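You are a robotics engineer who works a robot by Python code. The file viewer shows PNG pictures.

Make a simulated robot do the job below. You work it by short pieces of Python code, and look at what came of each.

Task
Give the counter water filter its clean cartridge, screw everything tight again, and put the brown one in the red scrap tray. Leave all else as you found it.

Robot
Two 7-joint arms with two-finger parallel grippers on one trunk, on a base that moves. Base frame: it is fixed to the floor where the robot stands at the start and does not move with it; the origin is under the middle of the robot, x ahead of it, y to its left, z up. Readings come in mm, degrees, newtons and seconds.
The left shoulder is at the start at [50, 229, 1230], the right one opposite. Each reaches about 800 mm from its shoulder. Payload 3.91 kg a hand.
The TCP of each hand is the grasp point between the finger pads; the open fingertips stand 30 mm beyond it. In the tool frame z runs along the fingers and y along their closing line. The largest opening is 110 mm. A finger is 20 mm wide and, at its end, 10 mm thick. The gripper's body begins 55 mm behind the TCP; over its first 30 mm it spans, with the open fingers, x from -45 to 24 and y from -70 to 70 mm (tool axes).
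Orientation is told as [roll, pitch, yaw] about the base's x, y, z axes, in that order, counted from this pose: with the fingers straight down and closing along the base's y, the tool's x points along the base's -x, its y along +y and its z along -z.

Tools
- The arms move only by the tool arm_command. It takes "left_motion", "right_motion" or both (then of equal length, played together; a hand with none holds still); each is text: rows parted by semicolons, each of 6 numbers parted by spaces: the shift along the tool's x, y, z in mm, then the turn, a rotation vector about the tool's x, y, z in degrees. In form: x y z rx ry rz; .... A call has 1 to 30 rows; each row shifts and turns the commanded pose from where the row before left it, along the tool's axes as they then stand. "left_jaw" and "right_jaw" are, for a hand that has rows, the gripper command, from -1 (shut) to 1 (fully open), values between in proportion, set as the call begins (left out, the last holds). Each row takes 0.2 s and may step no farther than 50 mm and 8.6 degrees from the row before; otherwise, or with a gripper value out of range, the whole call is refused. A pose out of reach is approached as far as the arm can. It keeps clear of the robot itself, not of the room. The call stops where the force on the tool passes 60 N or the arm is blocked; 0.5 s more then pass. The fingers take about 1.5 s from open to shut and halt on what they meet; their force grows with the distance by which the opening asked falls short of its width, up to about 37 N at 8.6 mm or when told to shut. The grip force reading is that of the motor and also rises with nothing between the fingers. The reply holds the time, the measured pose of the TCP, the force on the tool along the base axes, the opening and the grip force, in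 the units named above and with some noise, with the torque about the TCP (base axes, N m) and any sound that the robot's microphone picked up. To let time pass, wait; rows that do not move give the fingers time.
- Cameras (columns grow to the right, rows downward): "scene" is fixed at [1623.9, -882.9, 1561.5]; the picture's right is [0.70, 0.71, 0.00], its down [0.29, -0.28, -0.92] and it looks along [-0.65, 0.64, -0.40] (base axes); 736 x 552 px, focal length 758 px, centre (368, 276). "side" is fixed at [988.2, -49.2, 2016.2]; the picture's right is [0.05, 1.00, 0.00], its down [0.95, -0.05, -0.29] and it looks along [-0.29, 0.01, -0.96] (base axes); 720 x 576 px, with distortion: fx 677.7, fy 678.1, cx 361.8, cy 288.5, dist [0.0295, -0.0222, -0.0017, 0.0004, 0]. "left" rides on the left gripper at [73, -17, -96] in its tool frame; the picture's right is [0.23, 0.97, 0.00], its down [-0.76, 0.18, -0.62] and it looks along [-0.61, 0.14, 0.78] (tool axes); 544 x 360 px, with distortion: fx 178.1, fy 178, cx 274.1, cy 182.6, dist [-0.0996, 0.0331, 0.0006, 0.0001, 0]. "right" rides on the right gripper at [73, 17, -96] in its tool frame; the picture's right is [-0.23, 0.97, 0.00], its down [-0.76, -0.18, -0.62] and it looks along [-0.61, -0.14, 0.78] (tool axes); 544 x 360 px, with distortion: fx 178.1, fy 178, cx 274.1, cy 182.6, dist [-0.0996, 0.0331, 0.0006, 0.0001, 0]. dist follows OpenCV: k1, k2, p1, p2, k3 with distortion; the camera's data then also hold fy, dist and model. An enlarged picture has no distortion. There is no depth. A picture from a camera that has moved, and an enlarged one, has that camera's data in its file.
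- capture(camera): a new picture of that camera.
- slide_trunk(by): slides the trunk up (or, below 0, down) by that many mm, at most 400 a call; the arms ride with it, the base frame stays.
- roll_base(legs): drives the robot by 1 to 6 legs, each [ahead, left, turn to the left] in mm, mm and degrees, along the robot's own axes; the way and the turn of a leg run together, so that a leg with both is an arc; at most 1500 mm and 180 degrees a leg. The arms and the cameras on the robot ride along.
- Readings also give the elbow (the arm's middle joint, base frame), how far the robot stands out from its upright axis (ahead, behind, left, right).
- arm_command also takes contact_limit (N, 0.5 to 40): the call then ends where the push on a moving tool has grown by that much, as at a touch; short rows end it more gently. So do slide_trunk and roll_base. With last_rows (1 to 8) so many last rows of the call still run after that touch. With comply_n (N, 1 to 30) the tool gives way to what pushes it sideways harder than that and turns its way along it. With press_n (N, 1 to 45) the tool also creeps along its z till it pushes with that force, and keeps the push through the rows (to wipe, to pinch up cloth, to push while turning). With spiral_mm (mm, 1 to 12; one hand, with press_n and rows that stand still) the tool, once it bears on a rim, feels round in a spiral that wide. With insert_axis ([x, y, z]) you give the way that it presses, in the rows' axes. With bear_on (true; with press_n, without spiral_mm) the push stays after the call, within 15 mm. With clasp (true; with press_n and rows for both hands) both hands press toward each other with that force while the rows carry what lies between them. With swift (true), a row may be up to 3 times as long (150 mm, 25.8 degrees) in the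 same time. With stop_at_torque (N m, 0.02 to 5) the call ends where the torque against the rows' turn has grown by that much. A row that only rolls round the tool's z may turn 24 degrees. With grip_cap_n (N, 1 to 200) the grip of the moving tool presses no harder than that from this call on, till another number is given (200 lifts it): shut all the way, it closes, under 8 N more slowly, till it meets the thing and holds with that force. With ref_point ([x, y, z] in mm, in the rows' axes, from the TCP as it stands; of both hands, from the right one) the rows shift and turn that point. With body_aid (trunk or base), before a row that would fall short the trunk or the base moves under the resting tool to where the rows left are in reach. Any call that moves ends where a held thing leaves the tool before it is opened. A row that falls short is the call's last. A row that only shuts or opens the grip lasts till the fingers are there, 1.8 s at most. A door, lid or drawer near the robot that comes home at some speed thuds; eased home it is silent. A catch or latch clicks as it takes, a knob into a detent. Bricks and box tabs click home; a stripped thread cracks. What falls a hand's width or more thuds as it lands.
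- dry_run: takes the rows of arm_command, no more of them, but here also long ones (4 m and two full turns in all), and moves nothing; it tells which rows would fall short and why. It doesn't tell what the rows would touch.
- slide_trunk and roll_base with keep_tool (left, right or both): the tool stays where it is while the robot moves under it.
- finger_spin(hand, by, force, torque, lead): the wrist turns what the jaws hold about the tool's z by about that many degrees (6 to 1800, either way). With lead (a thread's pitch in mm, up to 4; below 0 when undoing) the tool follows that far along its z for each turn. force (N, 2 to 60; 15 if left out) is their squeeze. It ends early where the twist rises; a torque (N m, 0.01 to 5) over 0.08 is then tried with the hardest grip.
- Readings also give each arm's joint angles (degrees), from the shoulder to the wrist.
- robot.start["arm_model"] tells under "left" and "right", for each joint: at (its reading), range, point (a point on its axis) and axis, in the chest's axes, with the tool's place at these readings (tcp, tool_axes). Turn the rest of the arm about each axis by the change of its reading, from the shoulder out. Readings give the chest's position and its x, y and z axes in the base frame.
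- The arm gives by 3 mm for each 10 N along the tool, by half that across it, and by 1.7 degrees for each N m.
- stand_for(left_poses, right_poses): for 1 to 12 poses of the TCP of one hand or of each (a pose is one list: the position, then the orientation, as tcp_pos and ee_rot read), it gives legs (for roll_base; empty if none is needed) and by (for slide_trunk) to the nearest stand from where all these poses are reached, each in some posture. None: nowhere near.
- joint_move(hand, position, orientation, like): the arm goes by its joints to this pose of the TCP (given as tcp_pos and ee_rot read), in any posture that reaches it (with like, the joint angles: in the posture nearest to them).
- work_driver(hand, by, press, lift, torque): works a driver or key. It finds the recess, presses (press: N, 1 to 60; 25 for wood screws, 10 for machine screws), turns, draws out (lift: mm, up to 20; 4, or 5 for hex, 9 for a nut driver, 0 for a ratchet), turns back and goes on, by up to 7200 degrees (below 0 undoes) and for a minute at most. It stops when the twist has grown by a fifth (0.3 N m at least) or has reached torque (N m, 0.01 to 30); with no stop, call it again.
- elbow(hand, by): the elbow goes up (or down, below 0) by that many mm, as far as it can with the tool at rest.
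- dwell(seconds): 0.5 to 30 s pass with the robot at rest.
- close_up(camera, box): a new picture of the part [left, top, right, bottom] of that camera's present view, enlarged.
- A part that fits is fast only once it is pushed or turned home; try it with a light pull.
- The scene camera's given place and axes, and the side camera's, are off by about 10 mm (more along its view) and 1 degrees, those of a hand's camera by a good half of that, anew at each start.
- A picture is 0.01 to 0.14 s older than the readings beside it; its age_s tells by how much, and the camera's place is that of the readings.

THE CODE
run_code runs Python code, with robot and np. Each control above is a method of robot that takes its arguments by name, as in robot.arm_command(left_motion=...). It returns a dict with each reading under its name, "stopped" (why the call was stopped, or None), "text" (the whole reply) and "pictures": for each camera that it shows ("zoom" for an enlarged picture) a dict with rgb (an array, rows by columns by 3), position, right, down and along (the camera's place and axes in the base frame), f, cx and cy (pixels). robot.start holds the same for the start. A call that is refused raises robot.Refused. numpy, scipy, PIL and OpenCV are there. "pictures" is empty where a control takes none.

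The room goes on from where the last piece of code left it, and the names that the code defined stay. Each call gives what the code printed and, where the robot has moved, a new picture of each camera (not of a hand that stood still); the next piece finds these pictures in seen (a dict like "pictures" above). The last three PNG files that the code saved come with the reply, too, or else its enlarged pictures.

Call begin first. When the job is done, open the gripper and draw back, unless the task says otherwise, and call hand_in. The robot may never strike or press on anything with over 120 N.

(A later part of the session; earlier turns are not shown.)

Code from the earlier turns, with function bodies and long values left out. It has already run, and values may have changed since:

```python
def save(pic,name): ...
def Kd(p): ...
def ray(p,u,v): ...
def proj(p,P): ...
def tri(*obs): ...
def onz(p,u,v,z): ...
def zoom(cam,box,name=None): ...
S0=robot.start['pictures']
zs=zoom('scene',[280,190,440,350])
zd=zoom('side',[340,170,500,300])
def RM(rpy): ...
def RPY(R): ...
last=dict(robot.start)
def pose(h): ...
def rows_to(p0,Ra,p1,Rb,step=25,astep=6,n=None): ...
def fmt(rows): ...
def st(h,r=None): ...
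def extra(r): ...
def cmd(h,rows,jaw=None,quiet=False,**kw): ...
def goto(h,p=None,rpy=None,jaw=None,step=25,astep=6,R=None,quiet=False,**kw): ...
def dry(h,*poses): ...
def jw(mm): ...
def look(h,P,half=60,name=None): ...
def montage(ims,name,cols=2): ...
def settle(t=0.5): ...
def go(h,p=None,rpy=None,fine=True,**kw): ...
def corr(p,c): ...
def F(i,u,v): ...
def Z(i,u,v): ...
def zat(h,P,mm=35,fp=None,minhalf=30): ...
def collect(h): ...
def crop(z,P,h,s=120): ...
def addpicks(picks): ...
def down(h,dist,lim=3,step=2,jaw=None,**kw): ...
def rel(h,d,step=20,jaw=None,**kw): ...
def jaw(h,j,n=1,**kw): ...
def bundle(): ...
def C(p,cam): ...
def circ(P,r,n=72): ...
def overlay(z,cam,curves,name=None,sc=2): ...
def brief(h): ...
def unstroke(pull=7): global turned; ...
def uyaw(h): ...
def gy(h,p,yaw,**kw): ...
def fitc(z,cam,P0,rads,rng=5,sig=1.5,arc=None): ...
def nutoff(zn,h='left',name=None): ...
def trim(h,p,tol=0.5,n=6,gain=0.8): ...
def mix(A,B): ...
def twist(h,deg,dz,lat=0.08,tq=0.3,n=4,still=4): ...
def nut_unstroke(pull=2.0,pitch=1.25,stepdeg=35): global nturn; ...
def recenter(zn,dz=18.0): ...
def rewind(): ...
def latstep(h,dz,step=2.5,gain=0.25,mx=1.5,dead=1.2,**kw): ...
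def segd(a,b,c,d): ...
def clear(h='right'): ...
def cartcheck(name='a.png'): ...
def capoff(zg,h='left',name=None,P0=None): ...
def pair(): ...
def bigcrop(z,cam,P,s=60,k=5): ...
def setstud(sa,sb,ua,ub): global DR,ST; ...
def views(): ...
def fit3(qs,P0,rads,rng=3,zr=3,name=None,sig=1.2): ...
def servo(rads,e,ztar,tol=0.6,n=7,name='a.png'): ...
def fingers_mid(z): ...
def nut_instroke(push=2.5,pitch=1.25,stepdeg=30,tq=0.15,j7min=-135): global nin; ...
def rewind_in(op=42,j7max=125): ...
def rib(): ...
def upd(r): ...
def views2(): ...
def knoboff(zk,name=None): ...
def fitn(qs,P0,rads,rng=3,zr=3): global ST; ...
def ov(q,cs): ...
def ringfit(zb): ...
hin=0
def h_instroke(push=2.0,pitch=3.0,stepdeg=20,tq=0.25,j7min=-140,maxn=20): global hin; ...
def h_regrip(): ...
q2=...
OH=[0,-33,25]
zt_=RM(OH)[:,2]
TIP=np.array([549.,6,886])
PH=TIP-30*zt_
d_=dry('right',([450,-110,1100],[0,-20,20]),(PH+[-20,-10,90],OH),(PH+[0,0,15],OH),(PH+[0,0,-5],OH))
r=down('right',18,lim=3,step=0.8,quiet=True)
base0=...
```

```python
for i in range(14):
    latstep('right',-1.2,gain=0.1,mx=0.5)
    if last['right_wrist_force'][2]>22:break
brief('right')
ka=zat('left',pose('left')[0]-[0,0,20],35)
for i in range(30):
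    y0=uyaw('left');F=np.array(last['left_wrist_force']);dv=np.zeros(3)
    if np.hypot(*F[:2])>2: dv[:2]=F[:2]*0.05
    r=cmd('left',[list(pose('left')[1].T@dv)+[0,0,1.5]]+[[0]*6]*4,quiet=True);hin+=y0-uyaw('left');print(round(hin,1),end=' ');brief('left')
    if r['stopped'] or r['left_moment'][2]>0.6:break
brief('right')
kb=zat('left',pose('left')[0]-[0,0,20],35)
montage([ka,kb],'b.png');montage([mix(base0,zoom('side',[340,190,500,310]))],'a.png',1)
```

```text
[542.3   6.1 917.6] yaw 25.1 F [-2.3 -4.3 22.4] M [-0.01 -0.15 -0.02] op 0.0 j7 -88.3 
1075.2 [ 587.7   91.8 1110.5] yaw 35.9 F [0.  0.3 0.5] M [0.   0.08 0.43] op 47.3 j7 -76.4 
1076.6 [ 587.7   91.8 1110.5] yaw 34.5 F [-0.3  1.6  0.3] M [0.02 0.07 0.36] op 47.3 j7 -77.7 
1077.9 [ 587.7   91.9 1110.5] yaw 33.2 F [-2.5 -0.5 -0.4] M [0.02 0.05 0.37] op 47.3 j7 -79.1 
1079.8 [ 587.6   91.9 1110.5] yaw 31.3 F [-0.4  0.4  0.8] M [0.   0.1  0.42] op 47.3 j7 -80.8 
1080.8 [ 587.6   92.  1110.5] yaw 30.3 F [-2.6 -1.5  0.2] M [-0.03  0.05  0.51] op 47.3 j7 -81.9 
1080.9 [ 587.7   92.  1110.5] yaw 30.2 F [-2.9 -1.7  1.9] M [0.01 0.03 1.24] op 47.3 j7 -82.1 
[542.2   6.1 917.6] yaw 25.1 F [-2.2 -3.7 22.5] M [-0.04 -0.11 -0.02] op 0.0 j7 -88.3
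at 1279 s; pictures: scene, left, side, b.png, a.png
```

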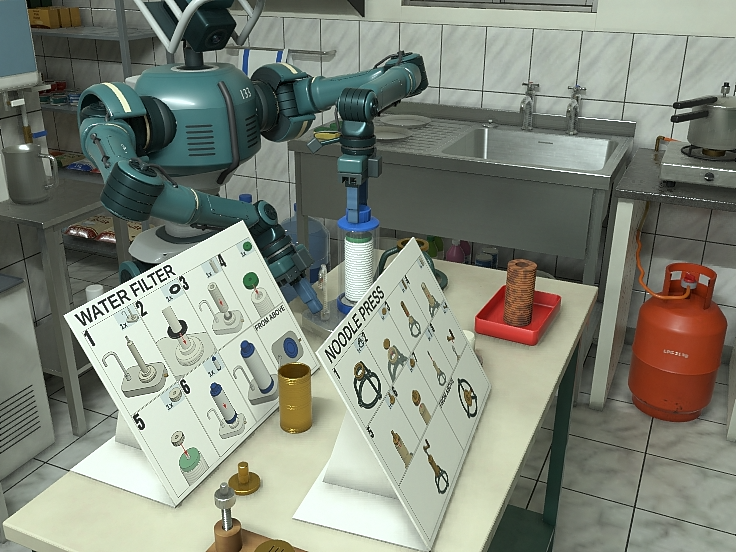

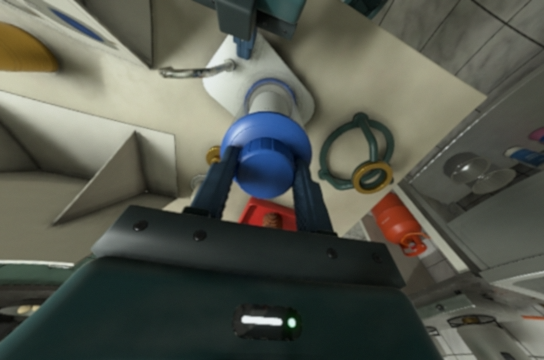

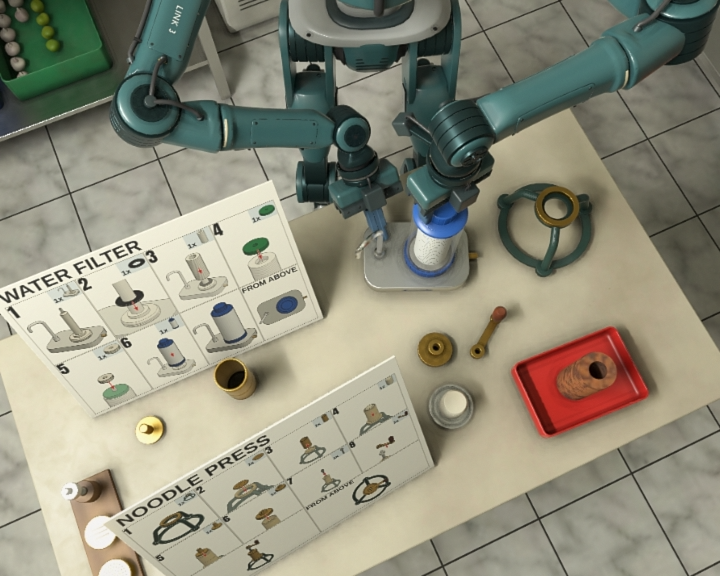

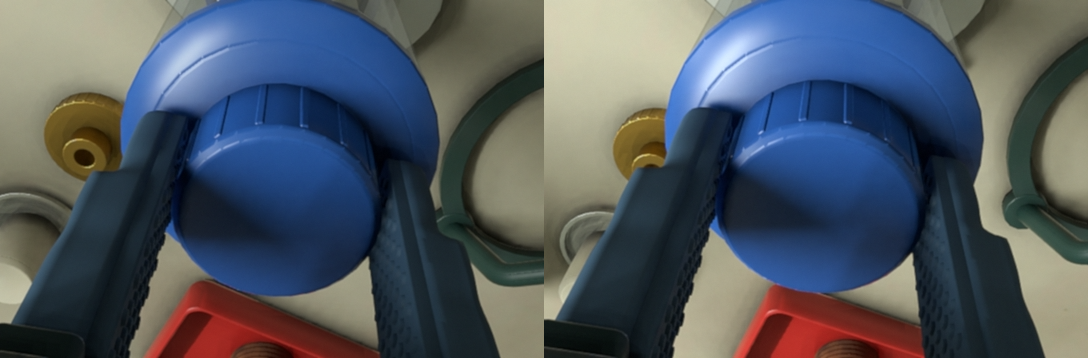

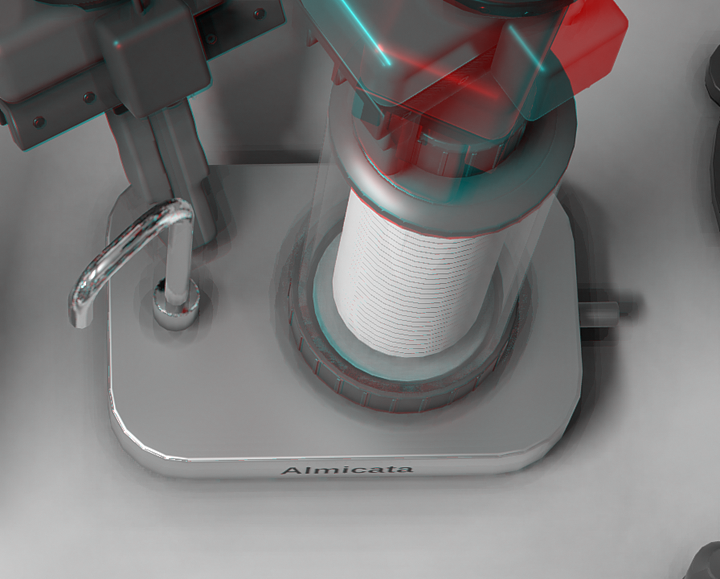

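```python
cmd('left',[[0,0,0,0,0,-0.9]]*2+[[0]*6]*4,quiet=True);brief('left')
jaw('left',jw(80),quiet=True);settle();brief('left')
kc=zat('left',pose('left')[0]-[0,0,20],35)
rel('left',[0,0,80],step=8,quiet=True);settle()
rel('right',[0,0,14],step=3,quiet=True);settle();brief('right')
rel('right',[-25,-15,100],step=10,quiet=True);settle();clear()
go('right',[450,-110,1170],[0,-15,15],fine=False,step=15);clear()
go('right',[470,-230,1250],[0,0,0],fine=False,jaw=1,grip_cap_n=200)
gy('left',[480,270,1230],0,fine=False,jaw=1)
settle(2)
f1=zoom('scene',[280,190,440,350]);f2=zoom('side',[340,170,500,300])
montage([zs,f1,zd,f2],'a.png')
fs=robot.capture(camera='side')['pictures']['side'];fc=robot.capture(camera='scene')['pictures']['scene']
montage([mix(S0['side'],fs),mix(S0['scene'],fc)],'b.png');montage([kb,kc],'c.png')
```

```text
[ 587.7   92.  1110.5] yaw 30.2 F [-3.6 -0.6 -0.5] M [0.01 0.07 0.36] op 47.3 j7 -82.1 
[ 587.9   91.9 1110.4] yaw 29.6 F [ 0.1 -0.3  0.1] M [0.02 0.01 0.03] op 80.3 j7 -82.5 
[542.    4.9 922.2] yaw 24.9 F [ 0.  -0.2  0. ] M [0.01 0.02 0.02] op 0.0 j7 -89.0 
elbow [ 463.1 -341.9 1260.4] wrist [ 419.23  -56.36 1179.25] forearm-WF 140  hand-NP 317 hand-WF 145 cam-WF 191
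right pos [453.2, -111.2, 1170.7] rot [0.0, -15.1, 15.2] F [-0.5, -0.1, 0.4] M [0.04, -0.01, -0.01] open 0.0 grip 14.2 J [119.1, 46.9, -90.8, 136.0, -76.2, 85.7, -105.7] stop None
elbow [ 380.8 -423.1 1343.4] wrist [ 405.44 -124.18 1354.14] forearm-WF 270  hand-NP 383 hand-WF 113 cam-WF 228
right pos [467.5, -228.1, 1248.6] rot [0.1, 0.1, 0.0] F [-0.8, 0.2, 0.0] M [0.0, -0.01, 0.0] open 109.9 grip 0.0 J [124.2, 60.4, -88.7, 117.7, -59.3, 108.7, -117.2] stop None
left pos [481.1, 271.1, 1233.6] rot [0.1, 0.1, 0.2] F [-1.3, -0.6, -0.7] M [0.01, 0.03, 0.03] open 109.9 grip 0.1 J [119.5, 60.8, -86.6, 116.6, -62.9, 108.8, -119.0] stop None
at 1301 s; pictures: scene, right, left, side, a.png, b.png, c.png
```

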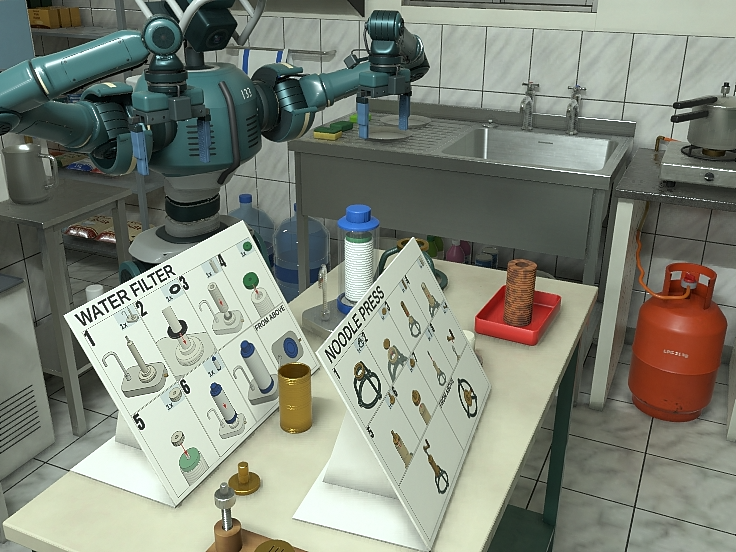

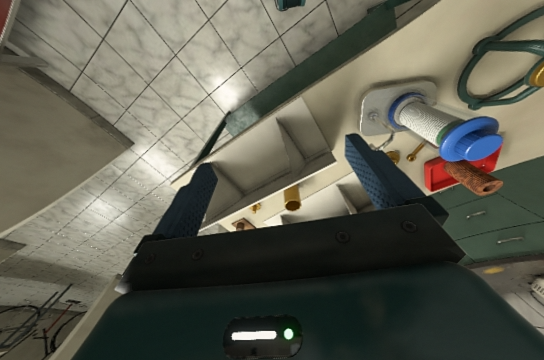

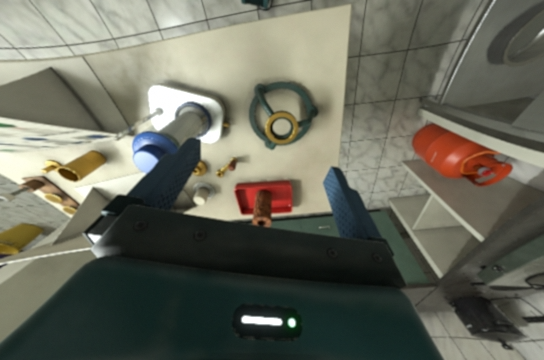

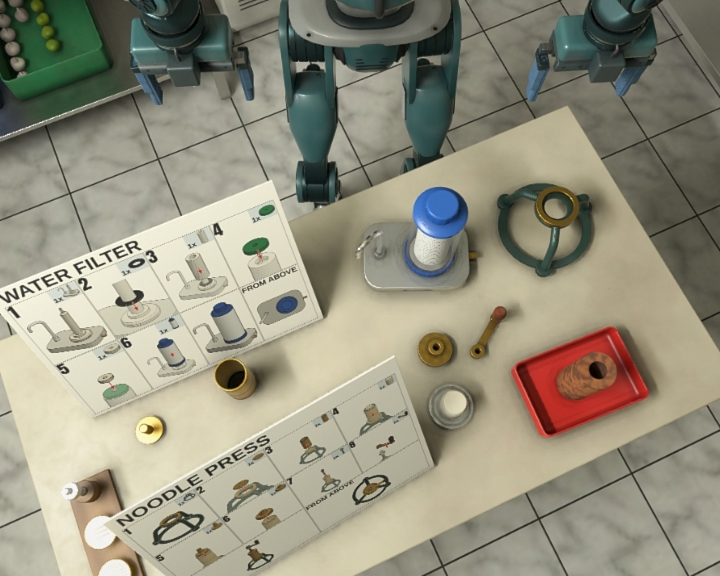

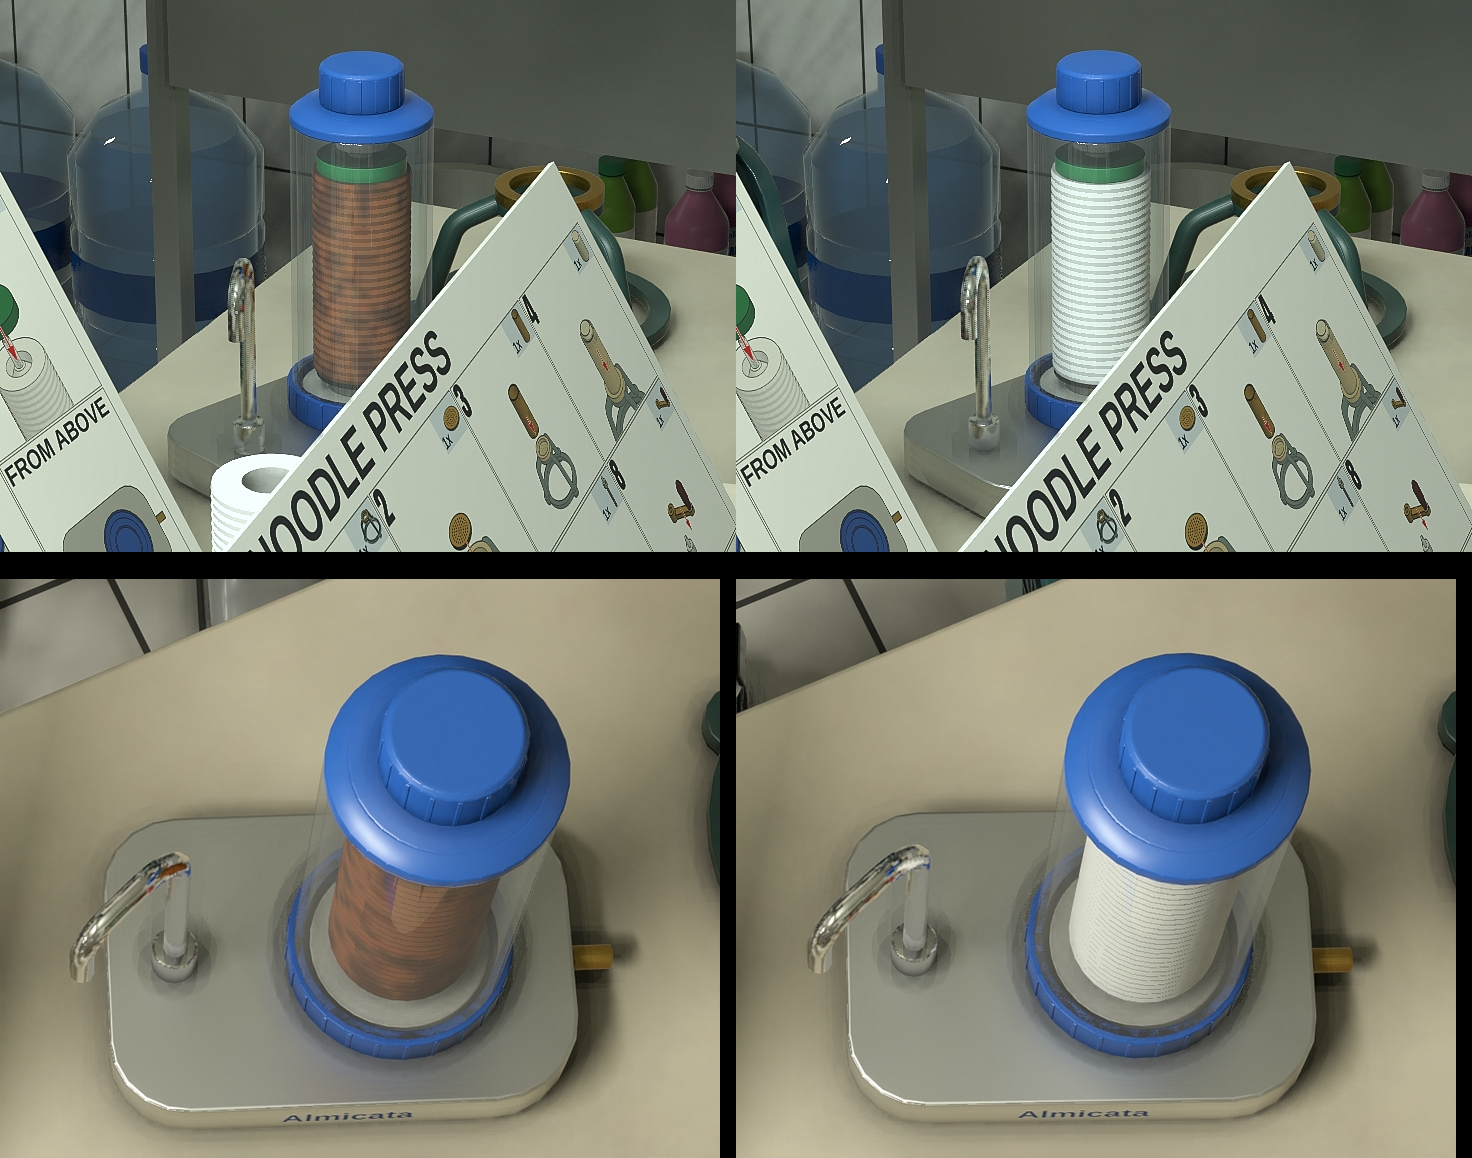

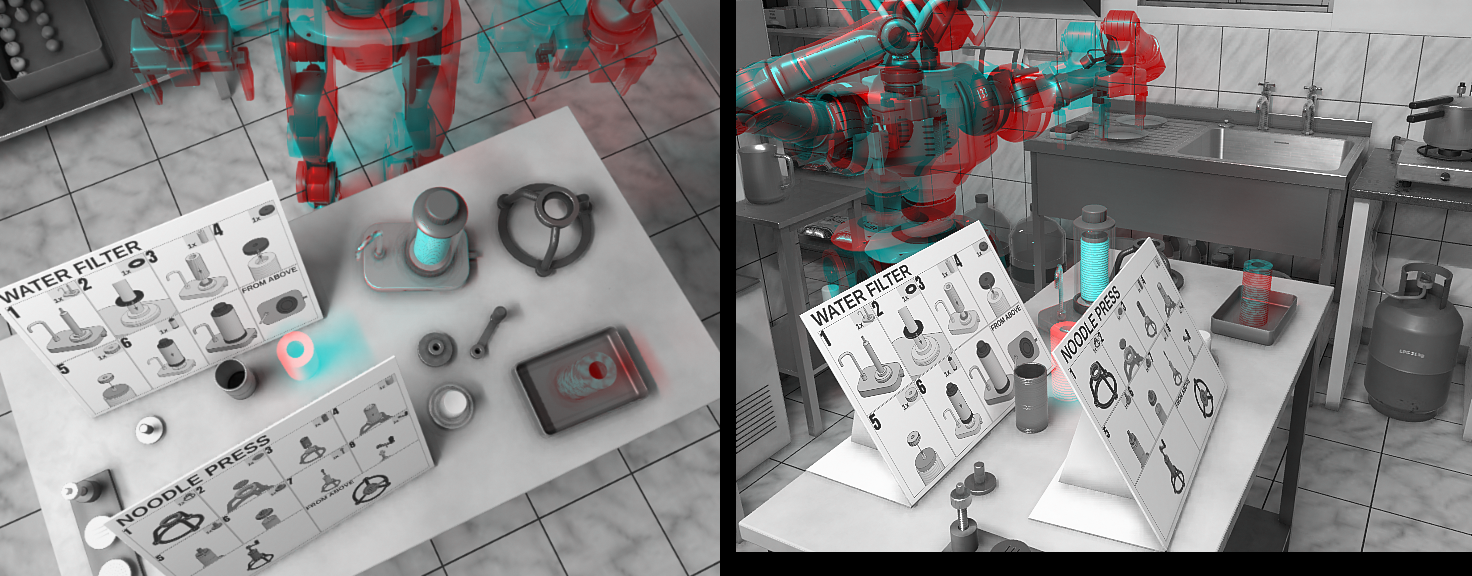

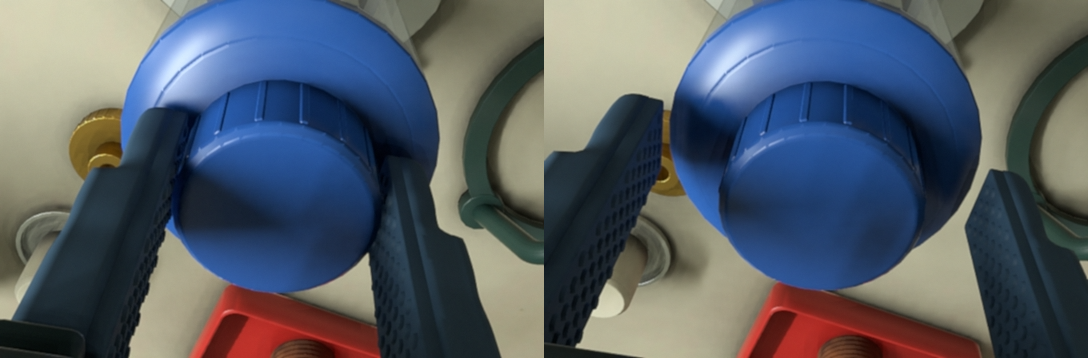

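Request:
hand_in()

```text
Handed in.
```

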